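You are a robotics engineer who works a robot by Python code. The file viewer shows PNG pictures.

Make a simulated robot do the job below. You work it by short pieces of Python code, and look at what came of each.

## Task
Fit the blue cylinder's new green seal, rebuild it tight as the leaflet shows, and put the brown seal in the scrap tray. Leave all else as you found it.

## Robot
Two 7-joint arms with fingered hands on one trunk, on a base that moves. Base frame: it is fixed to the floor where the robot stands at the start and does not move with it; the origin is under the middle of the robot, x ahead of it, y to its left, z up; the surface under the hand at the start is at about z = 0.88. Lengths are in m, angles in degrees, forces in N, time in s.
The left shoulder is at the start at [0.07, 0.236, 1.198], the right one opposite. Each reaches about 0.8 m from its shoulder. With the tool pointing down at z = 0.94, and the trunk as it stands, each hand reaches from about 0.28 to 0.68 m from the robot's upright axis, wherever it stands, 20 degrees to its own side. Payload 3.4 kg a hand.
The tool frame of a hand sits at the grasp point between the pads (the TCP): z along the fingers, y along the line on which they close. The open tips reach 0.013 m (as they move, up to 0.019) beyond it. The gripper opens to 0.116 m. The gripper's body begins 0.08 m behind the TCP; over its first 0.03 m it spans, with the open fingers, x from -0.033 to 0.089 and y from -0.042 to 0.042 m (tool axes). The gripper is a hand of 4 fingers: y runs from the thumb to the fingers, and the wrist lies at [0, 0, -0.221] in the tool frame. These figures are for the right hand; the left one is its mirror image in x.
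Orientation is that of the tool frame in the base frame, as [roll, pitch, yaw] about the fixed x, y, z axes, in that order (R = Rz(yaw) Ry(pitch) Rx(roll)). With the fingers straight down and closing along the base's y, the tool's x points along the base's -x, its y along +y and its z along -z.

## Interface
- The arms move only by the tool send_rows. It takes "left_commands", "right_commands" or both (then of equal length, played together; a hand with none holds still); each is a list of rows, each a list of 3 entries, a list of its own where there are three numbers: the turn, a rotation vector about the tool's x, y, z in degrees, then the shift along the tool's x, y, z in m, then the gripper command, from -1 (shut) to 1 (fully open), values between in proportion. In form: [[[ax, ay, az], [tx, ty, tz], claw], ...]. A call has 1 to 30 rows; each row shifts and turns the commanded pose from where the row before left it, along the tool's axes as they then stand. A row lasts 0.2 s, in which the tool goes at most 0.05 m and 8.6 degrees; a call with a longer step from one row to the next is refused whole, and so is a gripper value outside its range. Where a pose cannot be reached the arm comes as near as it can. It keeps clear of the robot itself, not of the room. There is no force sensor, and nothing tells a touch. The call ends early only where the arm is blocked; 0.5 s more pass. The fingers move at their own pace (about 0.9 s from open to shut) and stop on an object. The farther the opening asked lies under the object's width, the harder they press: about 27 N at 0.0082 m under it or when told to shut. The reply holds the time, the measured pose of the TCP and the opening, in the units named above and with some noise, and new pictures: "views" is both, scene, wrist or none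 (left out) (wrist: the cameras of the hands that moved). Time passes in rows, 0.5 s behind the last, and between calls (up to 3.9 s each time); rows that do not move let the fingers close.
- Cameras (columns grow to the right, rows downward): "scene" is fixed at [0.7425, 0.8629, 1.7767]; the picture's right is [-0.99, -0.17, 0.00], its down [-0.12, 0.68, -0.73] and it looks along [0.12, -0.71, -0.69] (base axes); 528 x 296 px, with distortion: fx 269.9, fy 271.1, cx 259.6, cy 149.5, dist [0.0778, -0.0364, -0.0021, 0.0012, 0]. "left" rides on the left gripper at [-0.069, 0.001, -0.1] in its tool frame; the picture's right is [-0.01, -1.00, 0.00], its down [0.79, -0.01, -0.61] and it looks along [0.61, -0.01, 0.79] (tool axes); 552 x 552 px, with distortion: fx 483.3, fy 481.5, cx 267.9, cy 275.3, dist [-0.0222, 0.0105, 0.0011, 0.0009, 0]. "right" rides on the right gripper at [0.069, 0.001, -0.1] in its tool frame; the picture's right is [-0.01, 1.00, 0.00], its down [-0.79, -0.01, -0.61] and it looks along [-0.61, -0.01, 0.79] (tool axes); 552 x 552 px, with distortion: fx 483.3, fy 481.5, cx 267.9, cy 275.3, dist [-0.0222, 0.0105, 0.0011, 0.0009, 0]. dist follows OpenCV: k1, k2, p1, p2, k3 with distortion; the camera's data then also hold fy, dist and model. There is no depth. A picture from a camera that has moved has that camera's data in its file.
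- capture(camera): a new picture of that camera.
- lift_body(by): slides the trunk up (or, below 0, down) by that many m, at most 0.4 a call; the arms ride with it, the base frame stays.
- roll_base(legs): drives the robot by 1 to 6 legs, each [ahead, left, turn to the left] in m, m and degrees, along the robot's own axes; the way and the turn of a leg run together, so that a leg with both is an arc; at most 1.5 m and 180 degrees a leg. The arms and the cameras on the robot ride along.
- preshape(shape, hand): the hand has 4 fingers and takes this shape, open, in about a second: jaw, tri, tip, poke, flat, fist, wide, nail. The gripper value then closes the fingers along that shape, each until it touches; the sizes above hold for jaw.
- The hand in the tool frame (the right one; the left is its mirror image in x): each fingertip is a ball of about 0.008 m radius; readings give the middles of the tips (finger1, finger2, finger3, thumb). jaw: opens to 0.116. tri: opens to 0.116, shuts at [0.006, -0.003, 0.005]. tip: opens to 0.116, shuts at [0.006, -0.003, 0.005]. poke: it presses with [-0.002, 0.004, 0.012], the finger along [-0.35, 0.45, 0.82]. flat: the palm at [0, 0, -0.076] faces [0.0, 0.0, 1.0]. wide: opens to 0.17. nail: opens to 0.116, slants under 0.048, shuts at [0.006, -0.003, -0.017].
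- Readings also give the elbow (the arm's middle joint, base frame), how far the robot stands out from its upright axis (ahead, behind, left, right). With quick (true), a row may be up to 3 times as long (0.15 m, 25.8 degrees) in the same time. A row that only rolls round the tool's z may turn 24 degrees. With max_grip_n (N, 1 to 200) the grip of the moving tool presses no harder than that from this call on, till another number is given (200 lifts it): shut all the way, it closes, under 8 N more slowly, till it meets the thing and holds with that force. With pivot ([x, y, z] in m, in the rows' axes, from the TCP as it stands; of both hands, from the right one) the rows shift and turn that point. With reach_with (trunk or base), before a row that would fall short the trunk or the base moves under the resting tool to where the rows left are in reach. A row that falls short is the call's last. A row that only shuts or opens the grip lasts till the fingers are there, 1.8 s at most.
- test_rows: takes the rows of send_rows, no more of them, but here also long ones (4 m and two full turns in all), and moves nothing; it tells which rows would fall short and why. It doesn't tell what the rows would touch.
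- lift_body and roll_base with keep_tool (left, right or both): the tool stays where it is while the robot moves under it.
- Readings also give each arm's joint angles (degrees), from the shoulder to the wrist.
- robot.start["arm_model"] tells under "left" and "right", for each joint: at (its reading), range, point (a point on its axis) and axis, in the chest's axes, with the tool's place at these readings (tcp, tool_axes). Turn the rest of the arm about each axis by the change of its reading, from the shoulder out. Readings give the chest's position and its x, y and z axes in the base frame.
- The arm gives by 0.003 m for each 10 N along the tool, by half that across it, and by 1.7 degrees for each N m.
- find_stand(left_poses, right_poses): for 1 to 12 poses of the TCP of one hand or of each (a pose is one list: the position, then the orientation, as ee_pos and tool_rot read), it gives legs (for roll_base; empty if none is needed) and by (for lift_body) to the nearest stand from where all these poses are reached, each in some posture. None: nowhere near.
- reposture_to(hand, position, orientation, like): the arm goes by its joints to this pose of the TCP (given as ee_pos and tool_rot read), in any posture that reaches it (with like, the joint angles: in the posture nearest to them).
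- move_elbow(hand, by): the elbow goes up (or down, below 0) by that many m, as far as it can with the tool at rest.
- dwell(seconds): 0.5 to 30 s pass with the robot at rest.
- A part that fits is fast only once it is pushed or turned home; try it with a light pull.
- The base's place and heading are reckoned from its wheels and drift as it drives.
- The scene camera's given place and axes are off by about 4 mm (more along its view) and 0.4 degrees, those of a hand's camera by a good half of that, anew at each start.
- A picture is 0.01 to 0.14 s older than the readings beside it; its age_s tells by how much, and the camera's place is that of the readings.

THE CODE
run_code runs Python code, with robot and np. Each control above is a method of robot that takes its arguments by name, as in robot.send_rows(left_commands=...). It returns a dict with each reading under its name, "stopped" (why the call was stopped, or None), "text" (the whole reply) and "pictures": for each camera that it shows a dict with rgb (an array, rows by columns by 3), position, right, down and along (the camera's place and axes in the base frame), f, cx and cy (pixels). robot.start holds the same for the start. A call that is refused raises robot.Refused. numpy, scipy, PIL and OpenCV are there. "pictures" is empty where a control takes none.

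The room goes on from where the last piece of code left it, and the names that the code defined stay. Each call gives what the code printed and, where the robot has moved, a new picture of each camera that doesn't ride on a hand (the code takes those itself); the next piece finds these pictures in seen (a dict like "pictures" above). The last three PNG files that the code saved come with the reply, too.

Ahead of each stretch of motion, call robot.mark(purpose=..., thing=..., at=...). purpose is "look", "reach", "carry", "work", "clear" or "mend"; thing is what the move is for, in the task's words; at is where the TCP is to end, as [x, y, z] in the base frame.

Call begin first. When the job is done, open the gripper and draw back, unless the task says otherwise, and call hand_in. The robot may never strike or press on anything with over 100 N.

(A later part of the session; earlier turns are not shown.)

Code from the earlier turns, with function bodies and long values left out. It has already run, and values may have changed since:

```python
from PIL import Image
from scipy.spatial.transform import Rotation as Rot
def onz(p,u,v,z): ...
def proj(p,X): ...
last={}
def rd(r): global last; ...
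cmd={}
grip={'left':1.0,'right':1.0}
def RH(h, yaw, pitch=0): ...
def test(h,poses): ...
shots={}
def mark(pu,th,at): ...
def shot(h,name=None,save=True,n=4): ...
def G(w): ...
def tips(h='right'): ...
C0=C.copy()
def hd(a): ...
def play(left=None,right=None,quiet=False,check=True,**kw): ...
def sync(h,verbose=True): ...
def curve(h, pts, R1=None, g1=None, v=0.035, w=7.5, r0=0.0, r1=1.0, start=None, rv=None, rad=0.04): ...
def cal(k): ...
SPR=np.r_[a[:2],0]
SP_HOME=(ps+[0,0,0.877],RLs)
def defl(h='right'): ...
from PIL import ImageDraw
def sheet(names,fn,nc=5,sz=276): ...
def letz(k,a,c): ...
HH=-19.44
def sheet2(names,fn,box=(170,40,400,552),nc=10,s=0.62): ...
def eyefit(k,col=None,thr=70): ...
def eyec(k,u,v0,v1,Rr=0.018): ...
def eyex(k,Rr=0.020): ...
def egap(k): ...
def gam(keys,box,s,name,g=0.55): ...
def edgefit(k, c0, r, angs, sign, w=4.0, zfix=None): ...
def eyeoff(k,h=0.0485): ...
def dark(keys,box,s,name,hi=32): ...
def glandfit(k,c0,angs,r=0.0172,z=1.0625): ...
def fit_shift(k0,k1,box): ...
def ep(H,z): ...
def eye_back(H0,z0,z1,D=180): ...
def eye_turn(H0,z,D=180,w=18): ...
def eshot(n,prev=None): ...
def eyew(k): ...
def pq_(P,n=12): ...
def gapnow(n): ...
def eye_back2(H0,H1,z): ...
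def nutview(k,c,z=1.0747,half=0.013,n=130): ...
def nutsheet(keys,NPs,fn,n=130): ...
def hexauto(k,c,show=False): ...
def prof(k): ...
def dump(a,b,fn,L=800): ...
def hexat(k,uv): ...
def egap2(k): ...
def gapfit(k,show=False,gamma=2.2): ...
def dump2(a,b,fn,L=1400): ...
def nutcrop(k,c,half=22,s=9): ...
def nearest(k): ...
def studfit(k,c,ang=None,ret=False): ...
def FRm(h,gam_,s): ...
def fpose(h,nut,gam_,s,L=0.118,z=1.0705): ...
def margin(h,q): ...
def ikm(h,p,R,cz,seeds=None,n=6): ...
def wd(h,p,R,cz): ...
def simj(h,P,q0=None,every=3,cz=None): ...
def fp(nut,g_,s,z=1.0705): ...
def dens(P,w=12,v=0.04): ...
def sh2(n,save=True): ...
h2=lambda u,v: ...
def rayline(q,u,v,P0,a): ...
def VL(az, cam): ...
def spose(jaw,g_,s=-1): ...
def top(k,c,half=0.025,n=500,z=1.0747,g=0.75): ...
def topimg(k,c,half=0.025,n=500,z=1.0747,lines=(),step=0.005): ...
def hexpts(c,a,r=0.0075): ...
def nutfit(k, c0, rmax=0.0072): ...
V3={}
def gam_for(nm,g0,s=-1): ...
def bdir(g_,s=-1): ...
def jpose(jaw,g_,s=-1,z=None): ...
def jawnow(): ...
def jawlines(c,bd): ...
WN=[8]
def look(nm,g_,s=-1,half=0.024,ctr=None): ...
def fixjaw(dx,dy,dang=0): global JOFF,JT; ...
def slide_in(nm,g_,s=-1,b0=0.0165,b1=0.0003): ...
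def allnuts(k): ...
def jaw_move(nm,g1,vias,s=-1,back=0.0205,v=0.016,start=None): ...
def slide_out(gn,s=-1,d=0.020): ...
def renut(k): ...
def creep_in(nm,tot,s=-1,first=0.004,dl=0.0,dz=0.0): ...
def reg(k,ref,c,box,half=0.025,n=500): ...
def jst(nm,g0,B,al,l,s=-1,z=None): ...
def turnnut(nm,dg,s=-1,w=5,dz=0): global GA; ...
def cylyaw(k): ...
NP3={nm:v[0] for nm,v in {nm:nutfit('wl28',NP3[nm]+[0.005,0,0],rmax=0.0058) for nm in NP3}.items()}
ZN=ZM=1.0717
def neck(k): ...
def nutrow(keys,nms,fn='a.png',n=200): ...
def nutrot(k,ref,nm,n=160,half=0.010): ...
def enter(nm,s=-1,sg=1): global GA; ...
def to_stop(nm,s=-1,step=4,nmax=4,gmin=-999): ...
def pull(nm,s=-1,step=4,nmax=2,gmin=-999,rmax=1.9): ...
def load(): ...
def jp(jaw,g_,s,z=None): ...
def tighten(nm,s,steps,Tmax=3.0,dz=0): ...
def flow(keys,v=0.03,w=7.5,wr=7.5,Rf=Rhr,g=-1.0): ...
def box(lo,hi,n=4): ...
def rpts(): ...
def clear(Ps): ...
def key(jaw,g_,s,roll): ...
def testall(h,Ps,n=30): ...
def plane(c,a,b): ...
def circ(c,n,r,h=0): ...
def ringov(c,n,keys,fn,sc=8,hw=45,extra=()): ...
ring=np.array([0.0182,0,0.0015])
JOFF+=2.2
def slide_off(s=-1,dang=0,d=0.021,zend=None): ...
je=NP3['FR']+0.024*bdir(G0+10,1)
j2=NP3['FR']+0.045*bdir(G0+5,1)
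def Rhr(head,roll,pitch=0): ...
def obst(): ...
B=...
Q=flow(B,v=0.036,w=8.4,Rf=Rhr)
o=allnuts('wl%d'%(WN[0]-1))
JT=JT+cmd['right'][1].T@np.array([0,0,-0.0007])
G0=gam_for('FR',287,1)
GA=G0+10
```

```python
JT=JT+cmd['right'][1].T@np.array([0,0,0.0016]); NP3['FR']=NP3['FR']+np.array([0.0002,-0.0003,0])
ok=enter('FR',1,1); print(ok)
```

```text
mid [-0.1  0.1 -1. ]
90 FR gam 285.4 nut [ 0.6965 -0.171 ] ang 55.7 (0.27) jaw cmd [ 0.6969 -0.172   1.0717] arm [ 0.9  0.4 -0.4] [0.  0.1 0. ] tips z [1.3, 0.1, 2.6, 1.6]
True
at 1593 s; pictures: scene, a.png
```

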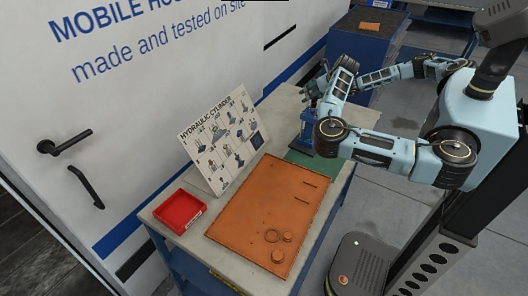

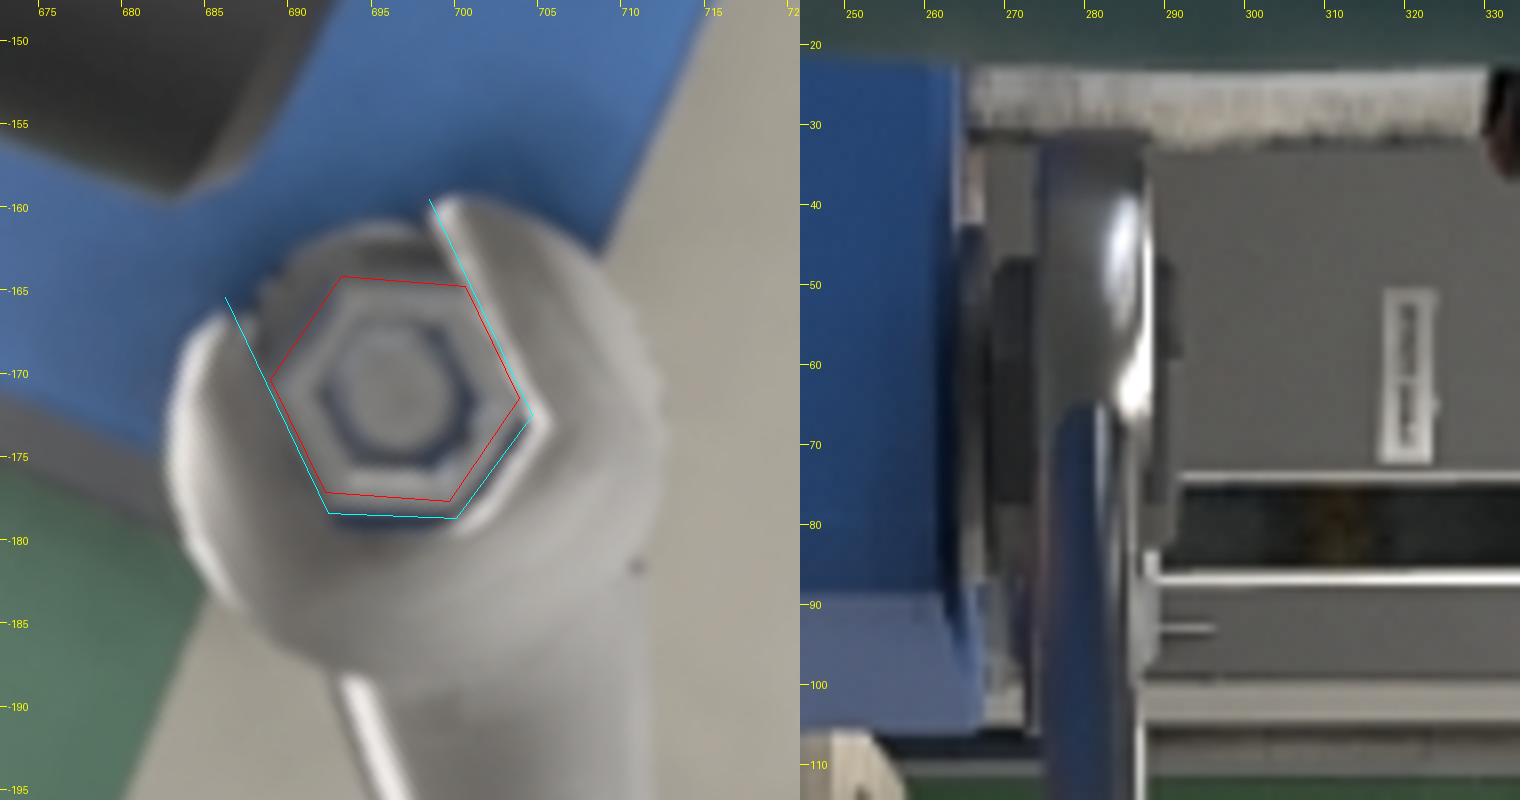

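```python
j=jawnow()-0.0007*bdir(GA,1)
mark('work','nut FR',jpose(j,GA-50,1)[0])
play(right=[jpose(j,GA-2,1)],quiet=True); GA-=2
tighten('FR',1,[13,11,9],Tmax=3.0); defl()
```

```text
91 FR gam 270.4 nut [ 0.6961 -0.1706] ang 45.7 (0.39) jaw cmd [ 0.6966 -0.1714  1.0717] arm [2.1 1.  1.7] [-0.  -0.5  0.2] tips z [1.3, 0.1, 1.5, 1.9]
    NR 52.5 (-0.4,+0.6) NL 19.8 (-0.0,+0.5) FL 26.8 (-0.8,+0.5) FR 45.7 (-0.4,+0.5)
   yaw -23.12 (-0.11) T 1.13 (z 1.9 r -0.50) moved 0.6  nut turned -10.0 [25.8, 68.1, -54.9, 106.2, -81.0, -23.4, -34.5]
92 FR gam 259.4 nut [ 0.696  -0.1705] ang 35.5 (0.40) jaw cmd [ 0.6966 -0.1714  1.0717] arm [1.2 0.5 4.1] [ 0.2 -0.3  0.3] tips z [1.3, 0.1, 1.5, 1.9]
    NR 51.9 (-0.3,+0.5) NL 20.4 (-0.2,+0.3) FL 25.5 (-0.2,+0.3) FR 35.5 (-0.5,+0.6)
   yaw -23.18 (-0.06) T 1.57 (z 3.2 r -0.28) moved 0.1  nut turned -10.2 [22.1, 69.2, -56.0, 115.6, -58.2, -38.6, -59.0]
93 FR gam 250.4 nut [ 0.6958 -0.1704] ang 27.1 (0.43) jaw cmd [ 0.6966 -0.1714  1.0717] arm [-0.2 -0.1  1.6] [ 0.1 -0.4  0.4] tips z [1.3, 0.1, 2.5, 1.9]
    NR 52.9 (-0.3,+0.8) NL 21.1 (+0.1,+0.8) FL 25.9 (-0.2,+0.7) FR 27.1 (-0.7,+0.8)
   yaw -23.32 (-0.14) T 1.30 (z 2.5 r -0.41) moved 0.4  nut turned -8.4 [19.7, 67.4, -57.0, 121.5, -51.4, -52.2, -69.1]
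  tool-frame err mm [-0.2 -0.1  1.6] deg [ 0.1 -0.4  0.4] tips y [2.5, 5.5, -7.5, -6.1] z [1.3, 0.1, 2.5, 1.9]
at 1597 s; pictures: scene, a.png
```

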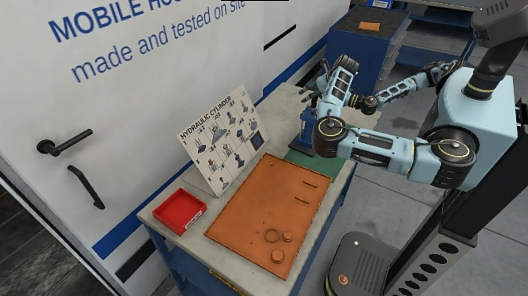

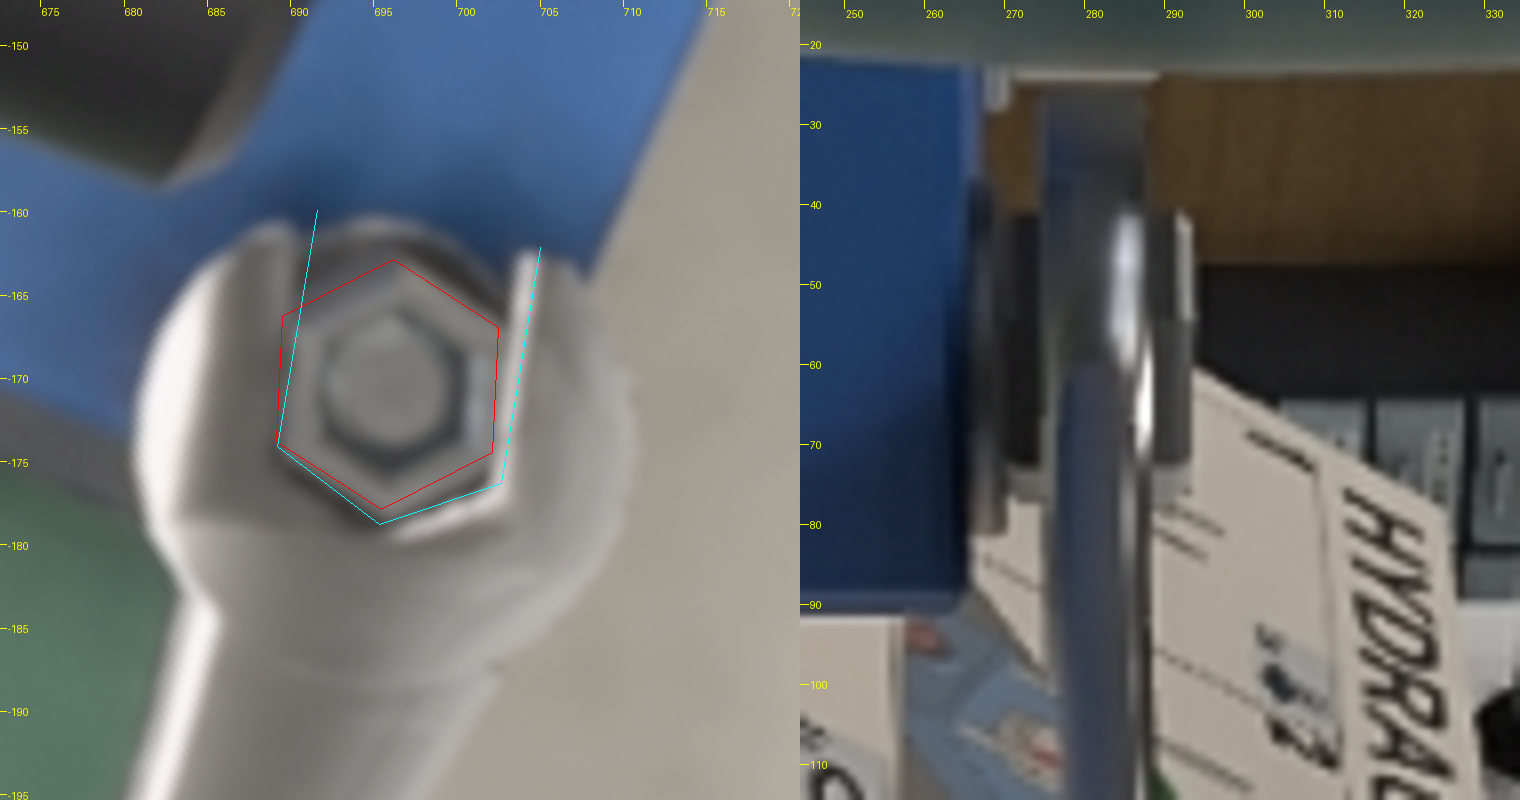

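```python
print(clear([jpose(jawnow(),g_,1) for g_ in (240,225,212,205)]))
tighten('FR',1,[13,12,11],Tmax=3.0); defl()
```

```text
[(5, 47, np.float64(1.021)), (5, 33, np.float64(1.021)), (5, 22, np.float64(1.021)), (5, 13, np.float64(1.021))]
94 FR gam 237.4 nut [ 0.6963 -0.1707] ang 14.1 (0.37) jaw cmd [ 0.6966 -0.1714  1.0717] arm [ 0.8 -1.4  4.7] [ 0.1 -0.5  0.1] tips z [1.3, 0.1, 2.5, 1.9]
    NR 52.0 (-0.2,+0.6) NL 22.9 (+0.2,+0.6) FL 24.5 (-0.2,+0.2) FR 14.1 (-0.2,+0.5)
    mat corner px [ 9.01 23.39]
   yaw -23.32 (-0.01) T 2.27 (z 4.6 r -0.49) moved 0.4  nut turned -13.0 [17.2, 59.6, -58.0, 125.9, -49.4, -71.3, -80.3]
95 FR gam 225.4 nut [ 0.6967 -0.1709] ang 3.1 (0.40) jaw cmd [ 0.6966 -0.1714  1.0717] arm [0.8 0.2 4.3] [-0.1 -0.5  0.2] tips z [1.3, 0.1, 2.5, 1.8]
    NR 51.0 (-0.1,+0.8) NL 25.5 (+0.1,+0.7) FL 24.4 (-0.1,+0.3) FR 3.1 (+0.2,+0.3)
    mat corner px [  1.61 -15.4 ]
   yaw -23.17 (+0.15) T 2.26 (z 4.5 r -0.55) moved 0.1  nut turned -11.0 [16.0, 48.6, -59.4, 125.9, -53.2, -87.5, -88.8]
96 FR gam 214.4 nut [ 0.6965 -0.1725] ang 50.1 (0.32) jaw cmd [ 0.6966 -0.1714  1.0717] arm [ 5.9 -0.8  4.6] [-0.2 -1.3  0.2] tips z [2.0, 0.1, 2.5, 3.1]
    NR 41.3 (+0.1,+5.3) NL 18.3 (+0.8,+7.9) FL 19.0 (-3.6,+3.0) FR 50.1 (+0.0,-1.3)
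   yaw -24.64 (-1.47) T 2.64 (z 4.3 r -1.34) moved 3.3  nut turned -13.0 [16.1, 38.3, -61.0, 123.0, -58.7, -99.7, -95.0]
  tool-frame err mm [ 5.9 -0.8  4.6] deg [-0.2 -1.3  0.2] tips y [4.2, 5.5, -7.5, -6.0] z [2.0, 0.1, 2.5, 3.1]
at 1601 s; pictures: scene, a.png
```

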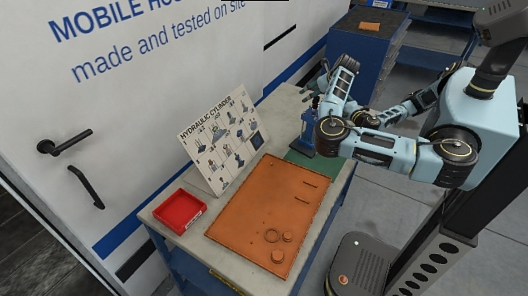

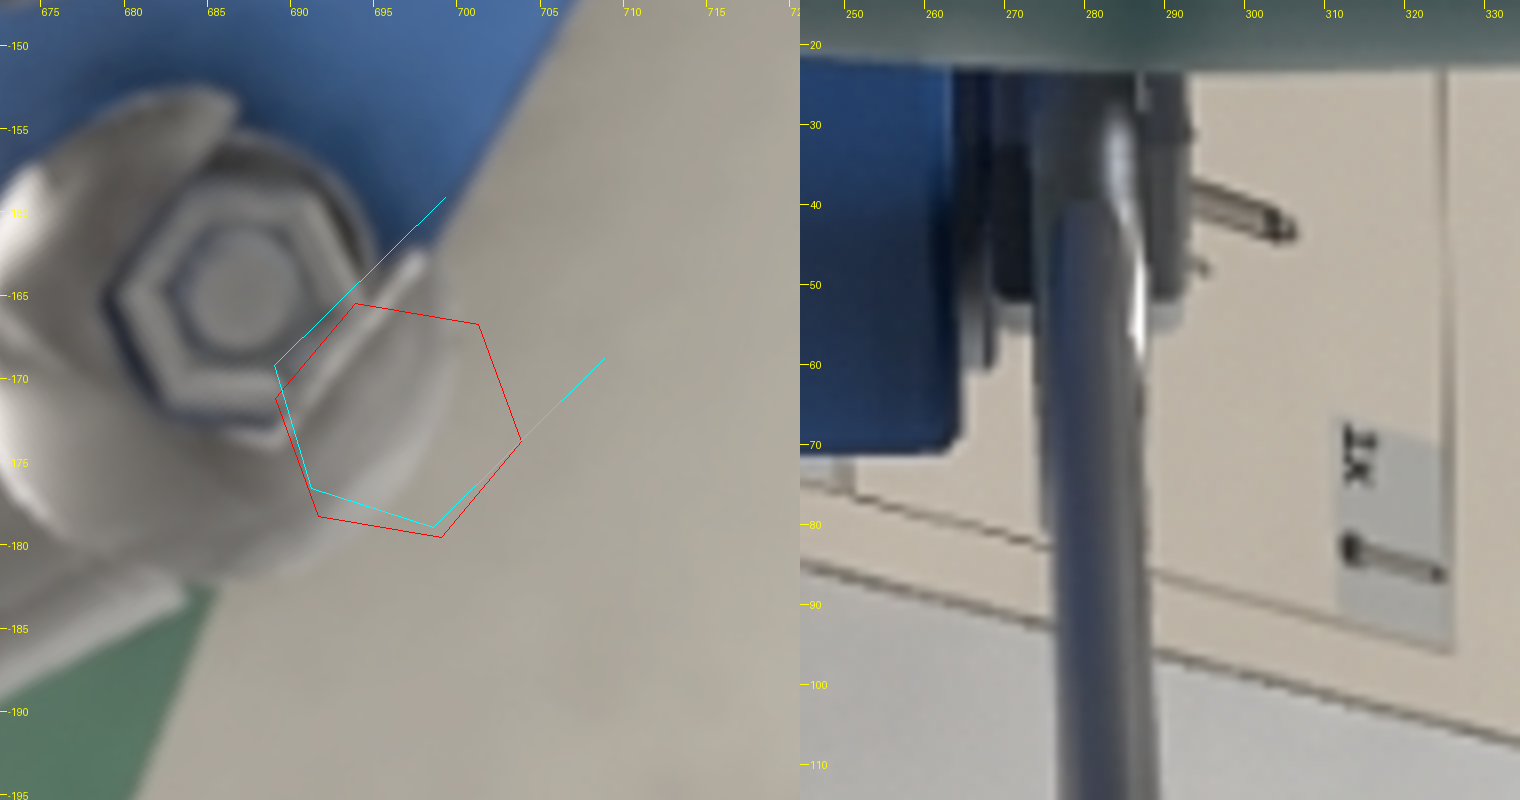

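```python
Image.fromarray(np.hstack([shots['wl95']['rgb'],shots['wl96']['rgb']])).resize((1656,828),Image.BICUBIC).save('b.png')
g_={'FR':(0.687,-0.1648),'NR':(0.639,-0.137),'NL':(0.667,-0.087),'FL':(0.716,-0.114)}
C96=np.mean(list(g_.values()),0)
topimg('wl96',np.r_[C96,0],0.06,1000).save('a.png')
print(last['text'])
```

```text
time_s: 1600.9
left_ee_pos: [0.6746, -0.1423, 1.1582]
left_tool_rot: [179.8, 37.6, 121.9]
left_grip_width: 0.1159
left_shape: nail
left_fingertips: [[-0.0188, 0.0661, 0.0044], [0.0191, 0.0666, 0.0049], [0.0187, -0.0659, 0.0042], [-0.0185, -0.0666, 0.0046]]
left_joint angles: [85.4, 12.2, -77.0, 95.3, -120.1, 75.3, -44.4]
left_elbow: [0.6418, 0.2741, 1.273]
right_ee_pos: [0.5802, -0.2448, 1.0714]
right_tool_rot: [-90.2, 0.2, -144.3]
right_grip_width: 0.0068
right_shape: tri
right_fingertips: [[0.0184, 0.0042, 0.002], [-0.0185, 0.0055, 0.0001], [-0.0187, -0.0075, 0.0025], [0.0191, -0.006, 0.0031]]
right_joint angles: [16.1, 38.3, -61.0, 123.0, -58.7, -99.7, -95.0]
right_elbow: [0.2255, -0.2656, 1.0714]
right joints allow a turn about the tool's z of: [280.0, -80.0]
trunk travel left (down, up): [-0.794, 0.146]
robot x, y, heading: [0.226, 0.1475, -20.6]
stands out: [0.59, 0.263, 0.32, 0.463]
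chest position: [0.2261, 0.1403, 1.2882]
chest axes: [[0.9339, -0.3576, -0.0026], [0.3576, 0.9339, 0.0051], [0.0006, -0.0057, 1.0]]
at 1601 s; pictures: b.png, a.png
```

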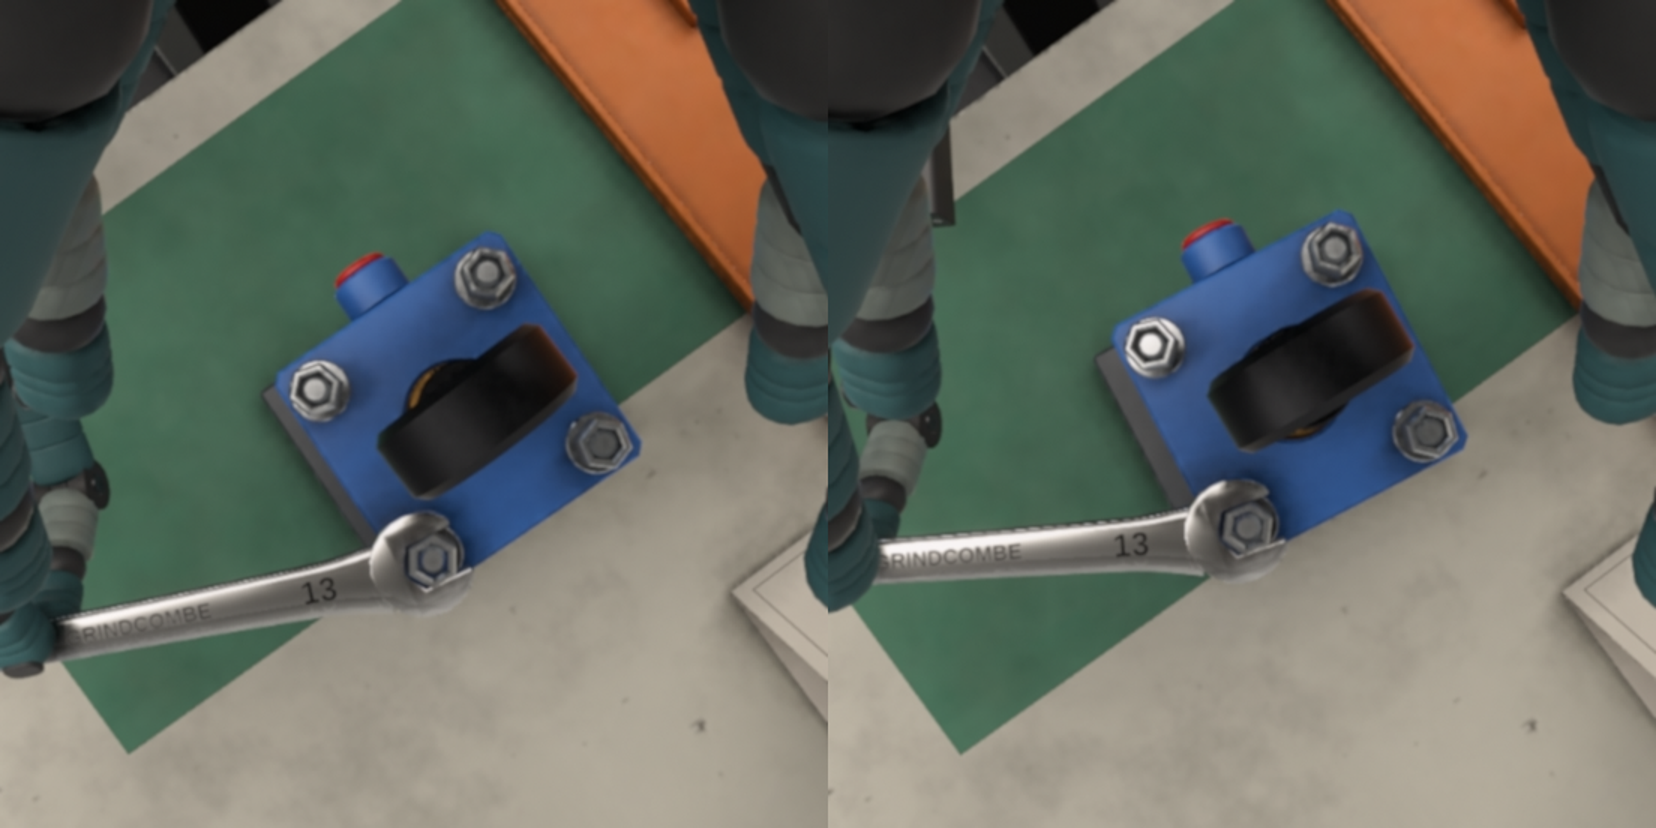

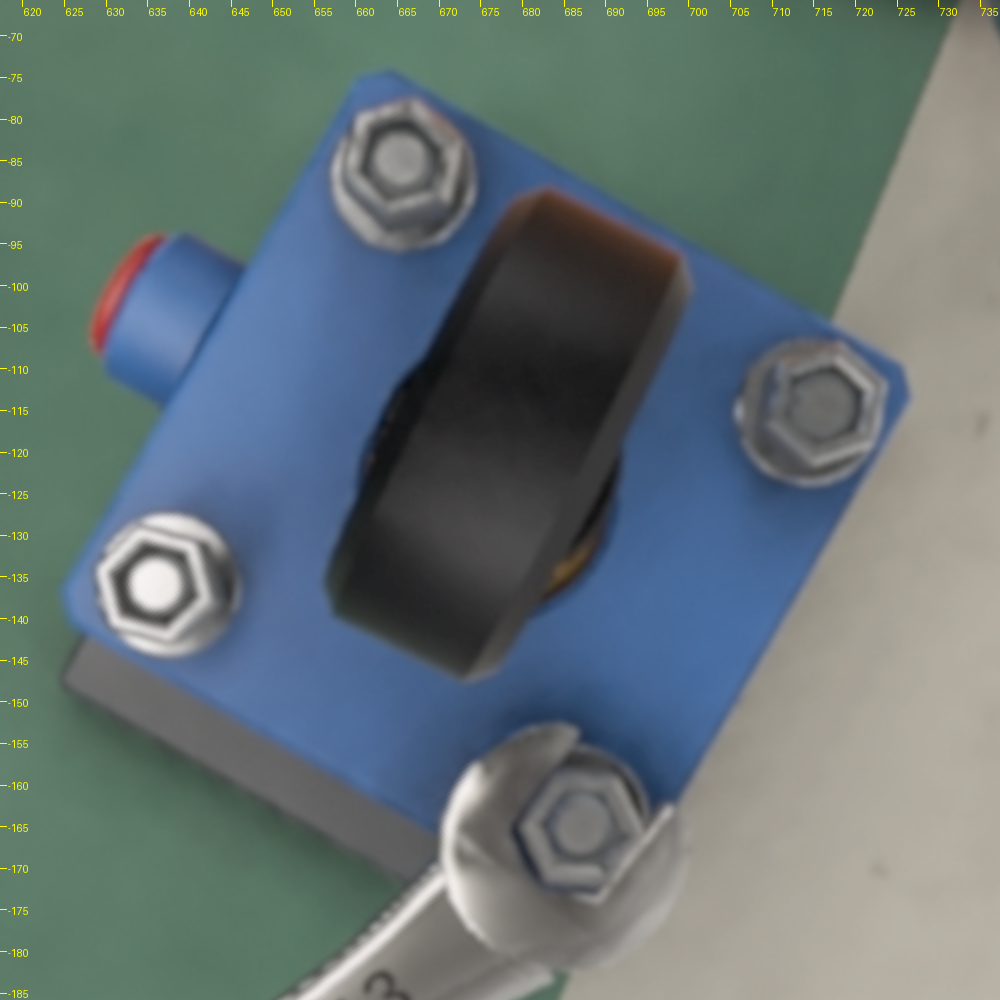

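```python
for n,v in {'FR':(0.687,-0.1648),'NR':(0.636,-0.136),'NL':(0.6657,-0.085),'FL':(0.716,-0.1145)}.items(): NP3[n]=np.r_[v,0]
o=allnuts('wl96'); print(cylyaw('wl96'))
for n in NP3: NP3[n]=o[n][0]+np.array([0.0008,0.0004,0])
JT0,JOFF0=JT.copy(),JOFF
JT=ring+Rot.from_euler('y',-2.0,degrees=True).as_matrix()@(JT-ring); JOFF-=2.0; print(JT,JOFF,jawnow())
gn=235.0+JOFF; j=np.r_[(NP3['FR']+0.001*hd(235))[:2],ZM]; j0=jawnow(); print(gn,j)
mark('clear','nut FR',jpose(j+0.02*bdir(gn,1),gn,1)[0])
play(right=[jpose(j0+(j-j0)*t,GA+(gn-GA)*t,1) for t in (0.4,0.8,1)],quiet=True); GA=gn
look('FR',GA,1,half=0.017,ctr=NP3['FR']); print(np.round(load(),2),last['chest position']); o=allnuts('wl%d'%(WN[0]-1))
```

```text
NR 44.6 (-0.1,+0.1) NL 16.0 (-0.5,-0.1) FL 17.9 (-0.3,+0.2) FR 55.5 (+0.4,-0.0)
-29.674601752683984
[-0.13180497 -0.0011      0.00452133] -12.200000000000001 [ 0.69379898 -0.16692741  1.0717    ]
222.8 [ 0.68765049 -0.16524308  1.0717    ]
97 FR gam 222.8 nut [ 0.6867 -0.166 ] ang 56.5 (0.49) jaw cmd [ 0.6877 -0.1652  1.0717] arm [ 1.8 -1.8 -1. ] [-0.1 -0.3  0.1] tips z [2.0, 0.1, 2.5, 1.9]
[ 0.43 -1.39 -0.28] [0.2278, 0.1446, 1.2885]
    NR 44.7 (-1.4,-1.5) NL 17.8 (-1.2,-1.1) FL 18.0 (-1.3,-1.3) FR 56.5 (-1.6,-1.6)
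at 1602 s; pictures: scene, a.png
```

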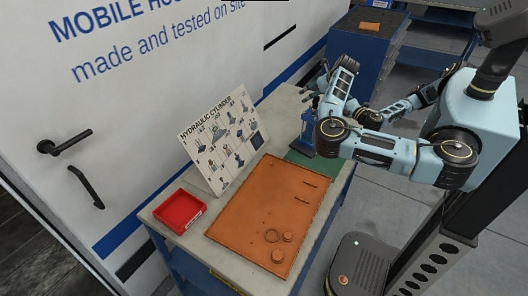

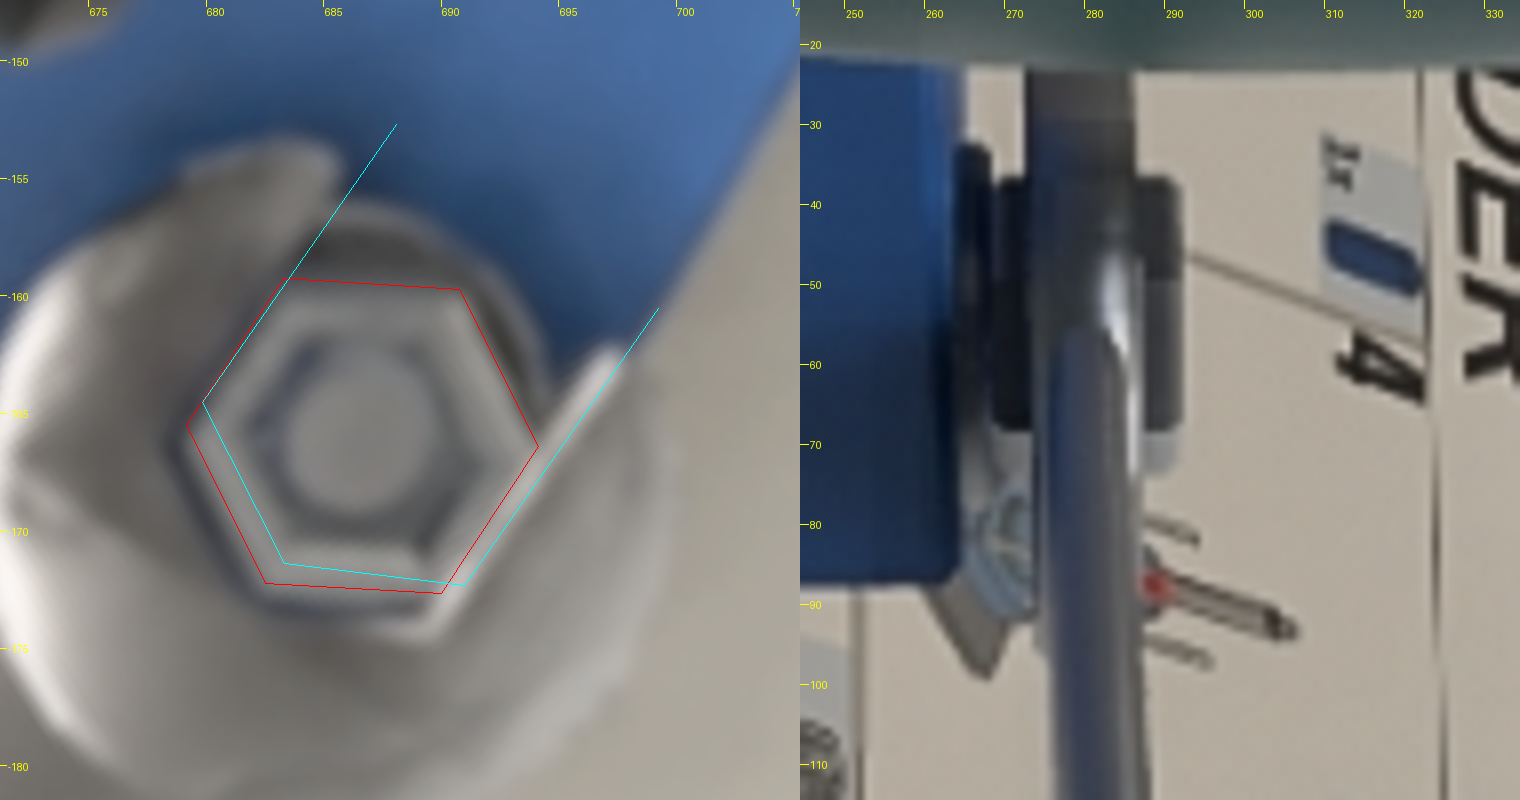

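```python
ok=slide_off(1,1.3,d=0.025); print(ok)
for n in NP3: NP3[n]=o[n][0]
look('FR',GA,1); k='wl%d'%(WN[0]-1); o=allnuts(k); CYAW=cylyaw(k); print(CYAW,np.mean([v[0] for v in o.values()],0))
print({n:round((v[1]-CYAW)%60,1) for n,v in o.items()})
q=cal('wl76'); print('plate',[onz(q,*h2(*x),0.893).round(4) for x in [(347,368),(543,617),(833,392)]],'block',[onz(q,*h2(*x),0.92).round(4) for x in [(444,347),(576,516),(742,383)]])
print([ (k,shots[k]['tcp'].round(3)) for k in list(shots)[:14] if 'tcp' in shots[k]])
print(SP_HOME,SPR,HH)
```

```text
after 5.5 mm [ 0.6 -1.2 -0.8]
out [ 0.9 -0.4 -1.4]
True
98 FR gam 222.8 nut [ 0.6864 -0.1657] ang 56.2 (0.44) jaw cmd [ 0.6738 -0.186   1.0747] arm [ 0.9 -0.4 -1.4] [0.  0.1 0. ] tips z [2.1, 0.1, 2.5, 1.9]
    NR 44.7 (-0.1,-0.1) NL 15.6 (-0.0,-0.2) FL 18.8 (+0.5,-0.3) FR 56.2 (-0.3,+0.3)
-29.956098101920148 [ 0.67550529 -0.12604556  0.        ]
{'NR': np.float64(14.7), 'NL': np.float64(45.5), 'FL': np.float64(48.8), 'FR': np.float64(26.2)}
plate [array([ 0.5908, -0.1822,  0.893 ]), array([ 0.7108, -0.2248,  0.893 ]), array([ 0.7605, -0.0862,  0.893 ])] block [array([ 0.6252, -0.1572,  0.92  ]), array([ 0.7005, -0.1842,  0.92  ]), array([ 0.7261, -0.1091,  0.92  ])]
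[('r1', array([ 0.514, -0.253,  1.347])), ('l1', array([0.72 , 0.015, 1.293])), ('l2', array([0.751, 0.106, 1.152])), ('r2', array([ 0.584, -0.198,  1.12 ])), ('r3', array([ 0.584, -0.198,  1.12 ])), ('r4', array([ 0.671, -0.202,  1.188])), ('r5', array([ 0.702, -0.204,  1.25 ])), ('r6', array([ 0.704, -0.206,  1.175])), ('r7', array([ 0.704, -0.205,  1.136])), ('r8', array([ 0.704, -0.205,  1.135])), ('r9', array([ 0.706, -0.203,  1.136])), ('r10', array([ 0.707, -0.204,  1.136])), ('r11', array([ 0.705, -0.203,  1.137])), ('r12', array([ 0.703, -0.206,  1.137]))]
(array([0.89226388, 0.42904773, 0.877     ]), array([[ 0.94297093, -0.3328751 ,  0.        ],
       [-0.3328751 , -0.94297093,  0.        ],
       [ 0.        ,  0.        , -1.        ]])) [0.83204963 0.45154003 0.        ] -19.44
at 1604 s; pictures: scene, a.png
```

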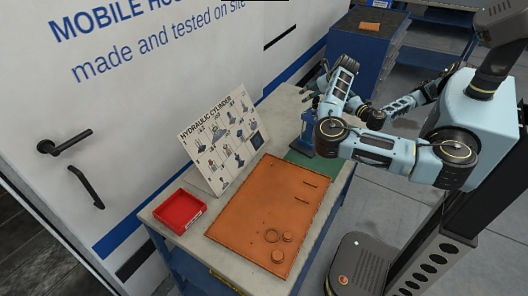

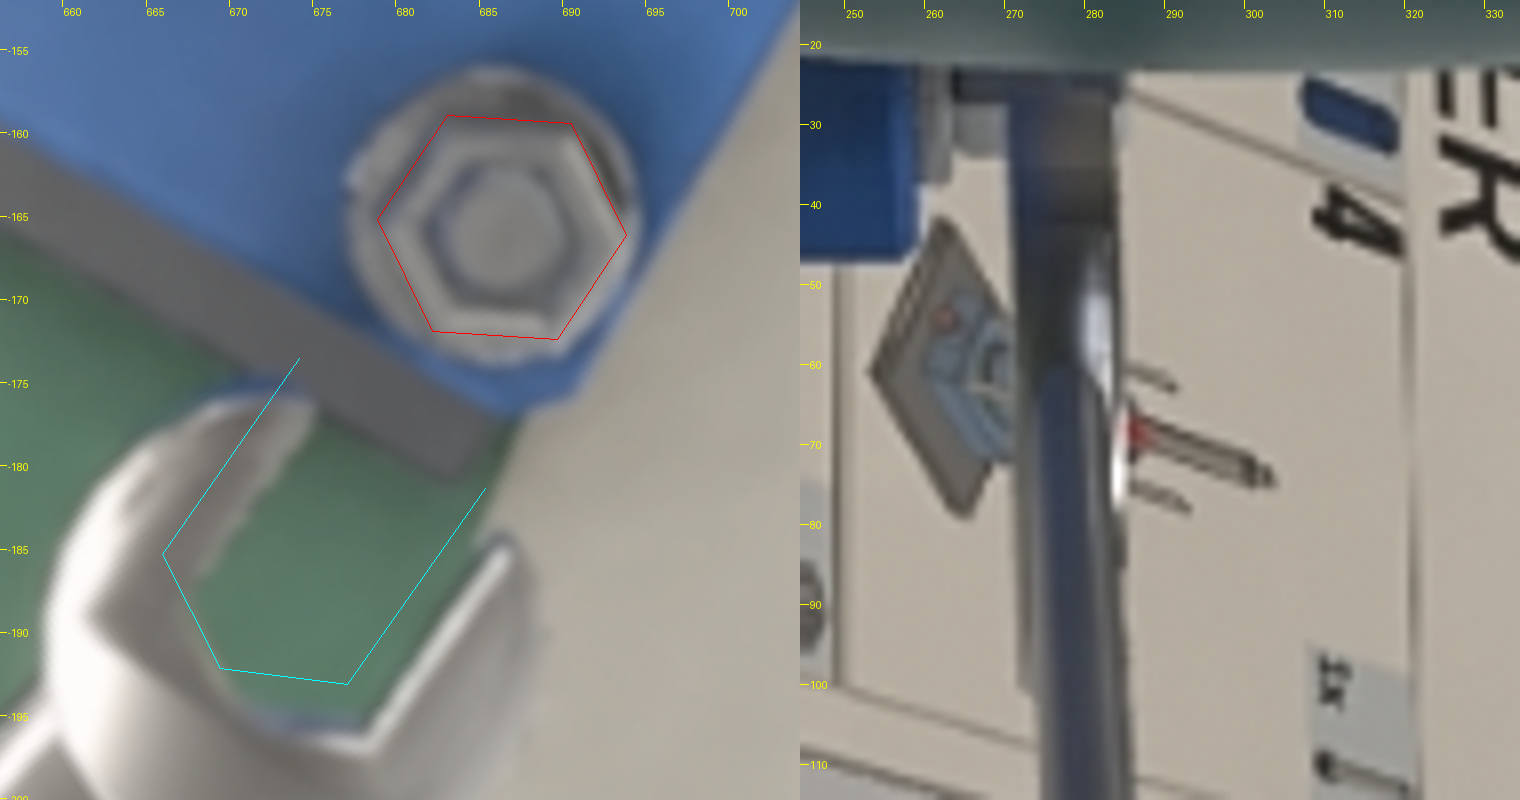

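```python
fixjaw(1.2,-3.0,0); REL0={n:(v[1]-CYAW)%60 for n,v in o.items()}; KREF=k
for n in NP3: NP3[n]=o[n][0]
C=np.mean(list(NP3.values()),0); dv=C0-C; print(dv,np.linalg.norm(dv),np.degrees(np.arctan2(dv[1],dv[0])))
az=-73.5; Rp=RH('left',az+180,-72); print(Rp.round(3))
corner=C+0.0566*hd(CYAW+135); tipc=corner+0.0057*hd(CYAW-45)+[0,0,0.9075]
pc=tipc-Rp@np.array([0.019,0,0.005]); pa=pc-0.016*hd(az); print(corner,pc)
p0=cmd['left'][0]
QL=curve('left',[p0+0.075*hd(118)+[0,0,0.004],pc-0.065*hd(az)+[0,0,0.10],pc-0.05*hd(az)+[0,0,0.008],pa],Rp,v=0.032,w=6,r0=0.1,r1=0.8,rad=0.04)
n=len(QL); QL=[(p,R,float(np.interp(i,[3,n-4],[1,G(0.018)]))) for i,(p,R,g) in enumerate(QL)]
QR=curve('right',[[0.53,-0.315,1.08]],FRm('right',250,1),v=0.02,w=6)
X=np.vstack([box([-0.033,-0.074,-0.08],[0.033,0.074,0.013],5),box([-0.089,-0.045,-0.22],[0.04,0.045,-0.08],6)])
for p,R,g in QL: print(p.round(3),round(g,2))
testall('left',QL+[(pc+dv*t,Rp,G(0.018)) for t in (0,0.5,1.05)]); test('right',QR); simj('left',QL+[(pc+dv*t,Rp,0) for t in (0,0.5,1.05)],every=3)
```

```text
[ 0.02859471 -0.07885444  0.        ] 0.08387895801880545 -70.06801283677534
[[-0.088  0.959  0.27 ]
 [ 0.296  0.284 -0.912]
 [-0.951  0.    -0.309]]
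[ 0.66081425 -0.0713854   0.        ] [ 0.66261071 -0.07796013  0.92711516]
[ 0.672 -0.132  1.159] 1.0
[ 0.662 -0.113  1.16 ] 1.0
[ 0.648 -0.086  1.158] 1.0
[ 0.642 -0.065  1.139] 1.0
[ 0.642 -0.052  1.111] 0.72
[ 0.643 -0.04   1.083] 0.44
[ 0.643 -0.028  1.055] 0.16
[ 0.644 -0.021  1.026] -0.13
[ 0.646 -0.021  0.996] -0.41
[ 0.647 -0.025  0.966] -0.69
[ 0.65  -0.036  0.938] -0.69
[ 0.656 -0.054  0.929] -0.69
[ 0.658 -0.063  0.927] -0.69
every row is in reach
left fingertips at the last pose, as now bent (base frame): [[0.759, -0.151, 0.944], [0.756, -0.141, 0.907], [0.629, -0.177, 0.908], [0.632, -0.189, 0.943]]
every row is in reach
right fingertips at the last pose, as now bent (base frame): [[0.525, -0.333, 1.077], [0.537, -0.297, 1.074], [0.538, -0.298, 1.087], [0.525, -0.333, 1.086]]
0 [ 0.672 -0.132  1.159] [85, 13, -77, 97, -120, 76, -44] elbow [0.64 0.28 1.27] wrist [ 0.6  -0.02  1.33] 0.0 0.0
3 [ 0.642 -0.065  1.139] [79, 32, -79, 123, -130, 68, -37] elbow [0.65 0.37 1.25] wrist [0.57 0.08 1.29] 0.0 0.0
6 [ 0.643 -0.028  1.055] [59, 48, -85, 129, -160, 43, -36] elbow [0.61 0.45 1.19] wrist [0.57 0.15 1.17] 0.0 0.0
9 [ 0.647 -0.025  0.966] [17, 42, -58, 113, -162, 14, -71] elbow [0.51 0.47 1.08] wrist [0.59 0.18 1.03] 0.0 0.0
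12 [ 0.658 -0.063  0.927] [20, 32, -61, 99, -162, 10, -74] elbow [0.51 0.42 1.06] wrist [0.6  0.14 1.  ] 0.0 0.0
15 [ 0.693 -0.161  0.927] [35, 14, -68, 75, -158, 8, -74] elbow [0.54 0.32 1.07] wrist [0.63 0.04 1.  ] 0.0 0.0
at 1604 s; pictures: scene
```

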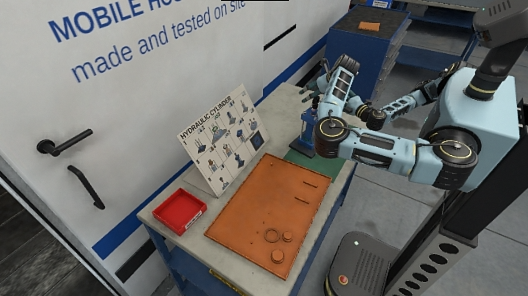

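```python
mark('mend','blue cylinder, dragged 8 cm out of place',pa)
old=cmd['left']; rd(robot.preshape(shape='jaw',hand='left')); grip['left']=1.0; sync('left')
play(left=QL,right=QR); tips('left'); defl('right')
sh2(99); WN[0]=100
q=cal('wl99'); im=Image.open('wl99.png'); dr=ImageDraw.Draw(im)
for pts,col in [([corner+[0,0,0.893],corner+[0,0,0.92]],'red'),([tipc-0.03*hd(az),tipc+0.0*hd(az)],'yellow')]: dr.line([tuple((x+0.5)*2) for x in proj(q,np.array(pts))],fill=col)
im.save('wl99.png')
```

```text
sync left drift [-0.1  0.  -0.1] [-0.   -0.01 -0.04] meas-aim [0.  0.2 1.8]
left pos [ 0.6583 -0.0628  0.928 ] err mm [ 0.2 -0.2  0.9] deg [ 0.1  0.2 -0.3] w 0.0169 q [18.2, 31.4, -58.3, 99.3, -153.2, 11.1, -84.5] t 1608.3
right pos [ 0.5304 -0.314   1.0799] err mm [ 0.4  1.  -0.1] deg [ 0.2  0.  -0.1] w 0.0083 q [4.0, 93.3, -57.7, 135.5, -63.1, -64.7, -47.9] t 1608.3
[[-0.0193, 0.0164, 0.005], [0.0195, 0.016, 0.0041], [0.0193, -0.0166, 0.0044], [-0.0179, -0.0169, 0.005]]
  tool-frame err mm [-1.1  0.1  0. ] deg [-0.1  0.1  0.2] tips y [2.5, 5.5, -7.5, -6.0] z [2.1, 0.1, 2.5, 1.9]
at 1608 s; pictures: scene, wr99.png, wl99.png
```

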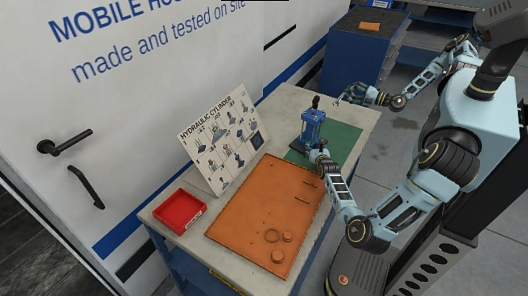

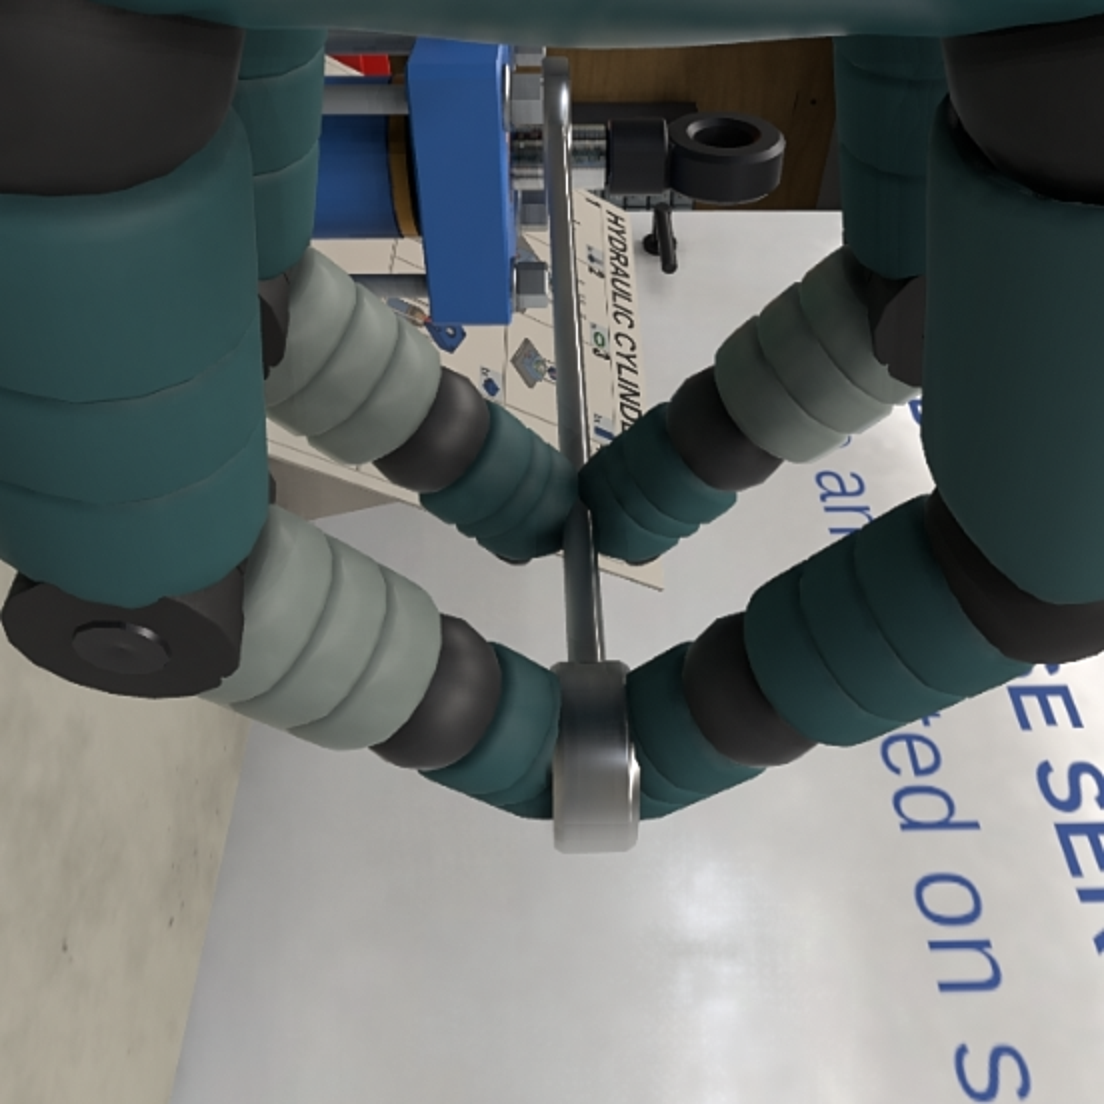

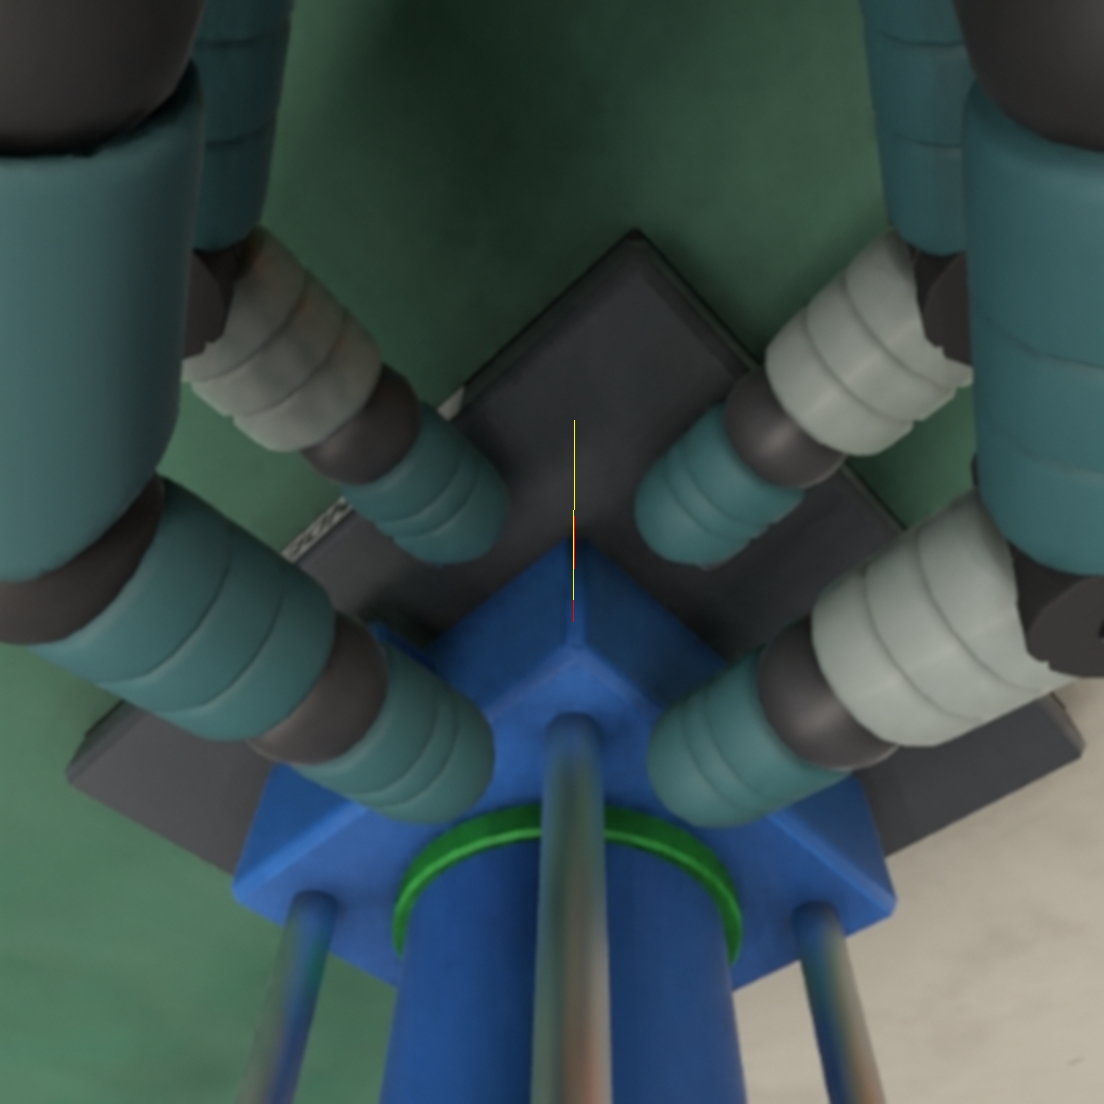

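```python
for z in (0.92,0.925,0.93,0.935):
    a,b,c=[onz(q,*h2(*x),z) for x in [(233,888),(897,905),(575,650)]]; print(z,np.linalg.norm(a-b).round(4),(0.5*(a+b)).round(4),c.round(4))
for z in (0.888,0.891,0.894): print(z,onz(q,*h2(574,535),z).round(4),onz(q,*h2(637,238),z).round(4))
print(C,corner,[ (cmd['left'][0]+cmd['left'][1]@np.array(t)).round(4) for t in last['left_fingertips']])
```

```text
0.92 0.1156 [ 0.6774 -0.1307  0.92  ] [ 0.6625 -0.0763  0.92  ]
0.925 0.11 [ 0.6755 -0.124   0.925 ] [ 0.6613 -0.0723  0.925 ]
0.93 0.1044 [ 0.6735 -0.1173  0.93  ] [ 0.6601 -0.0682  0.93  ]
0.935 0.0989 [ 0.6716 -0.1106  0.935 ] [ 0.6589 -0.0641  0.935 ]
0.888 [ 0.6628 -0.0781  0.888 ] [ 0.6569 -0.0279  0.888 ]
0.891 [ 0.6622 -0.0762  0.891 ] [ 0.6564 -0.0271  0.891 ]
0.894 [ 0.6617 -0.0743  0.894 ] [ 0.656  -0.0263  0.894 ]
[ 0.67550529 -0.12604556  0.        ] [ 0.66081425 -0.0713854   0.        ] [array([ 0.6768, -0.0682,  0.9439]), array([ 0.6728, -0.056 ,  0.9073]), array([ 0.6416, -0.0656,  0.9074]), array([ 0.6448, -0.0773,  0.9426])]
at 1608 s; pictures: none, as the robot has not moved
```

```python
g=G(0.018); u=dv/np.linalg.norm(dv)
mark('mend','blue cylinder back to its place',pc+dv)
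P=[(pa+(pc-pa)*t,Rp,g) for t in (0.4,0.8,1.05)]+[(pc+u*s,Rp,g) for s in (0.005,0.010,0.016,0.023,0.030,0.037,0.042)]
play(left=P,max_grip_n=200); defl('left'); tips('left')
p=shot('left','wl100',n=3); p['aim']=cmd['left']; WN[0]=101; q=cal('wl100')
```

```text
left pos [ 0.6686 -0.0994  0.9269] err mm [-8.3 18.  -0.2] deg [ 1.7  0.5 -1. ] w 0.0178 q [22.1, 22.1, -57.0, 90.4, -142.5, 15.6, -97.5] t 1610.9
  tool-frame err mm [  6.3  -2.9 -18.6] deg [0.9 1.8 0.3] tips y [17.0, 21.6, -18.4, -16.9] z [5.1, 5.8, 4.5, 5.0]
[[-0.0194, 0.017, 0.0051], [0.0195, 0.0216, 0.0058], [0.0193, -0.0184, 0.0045], [-0.0179, -0.0169, 0.005]]
at 1611 s; pictures: scene, wl100.png
```

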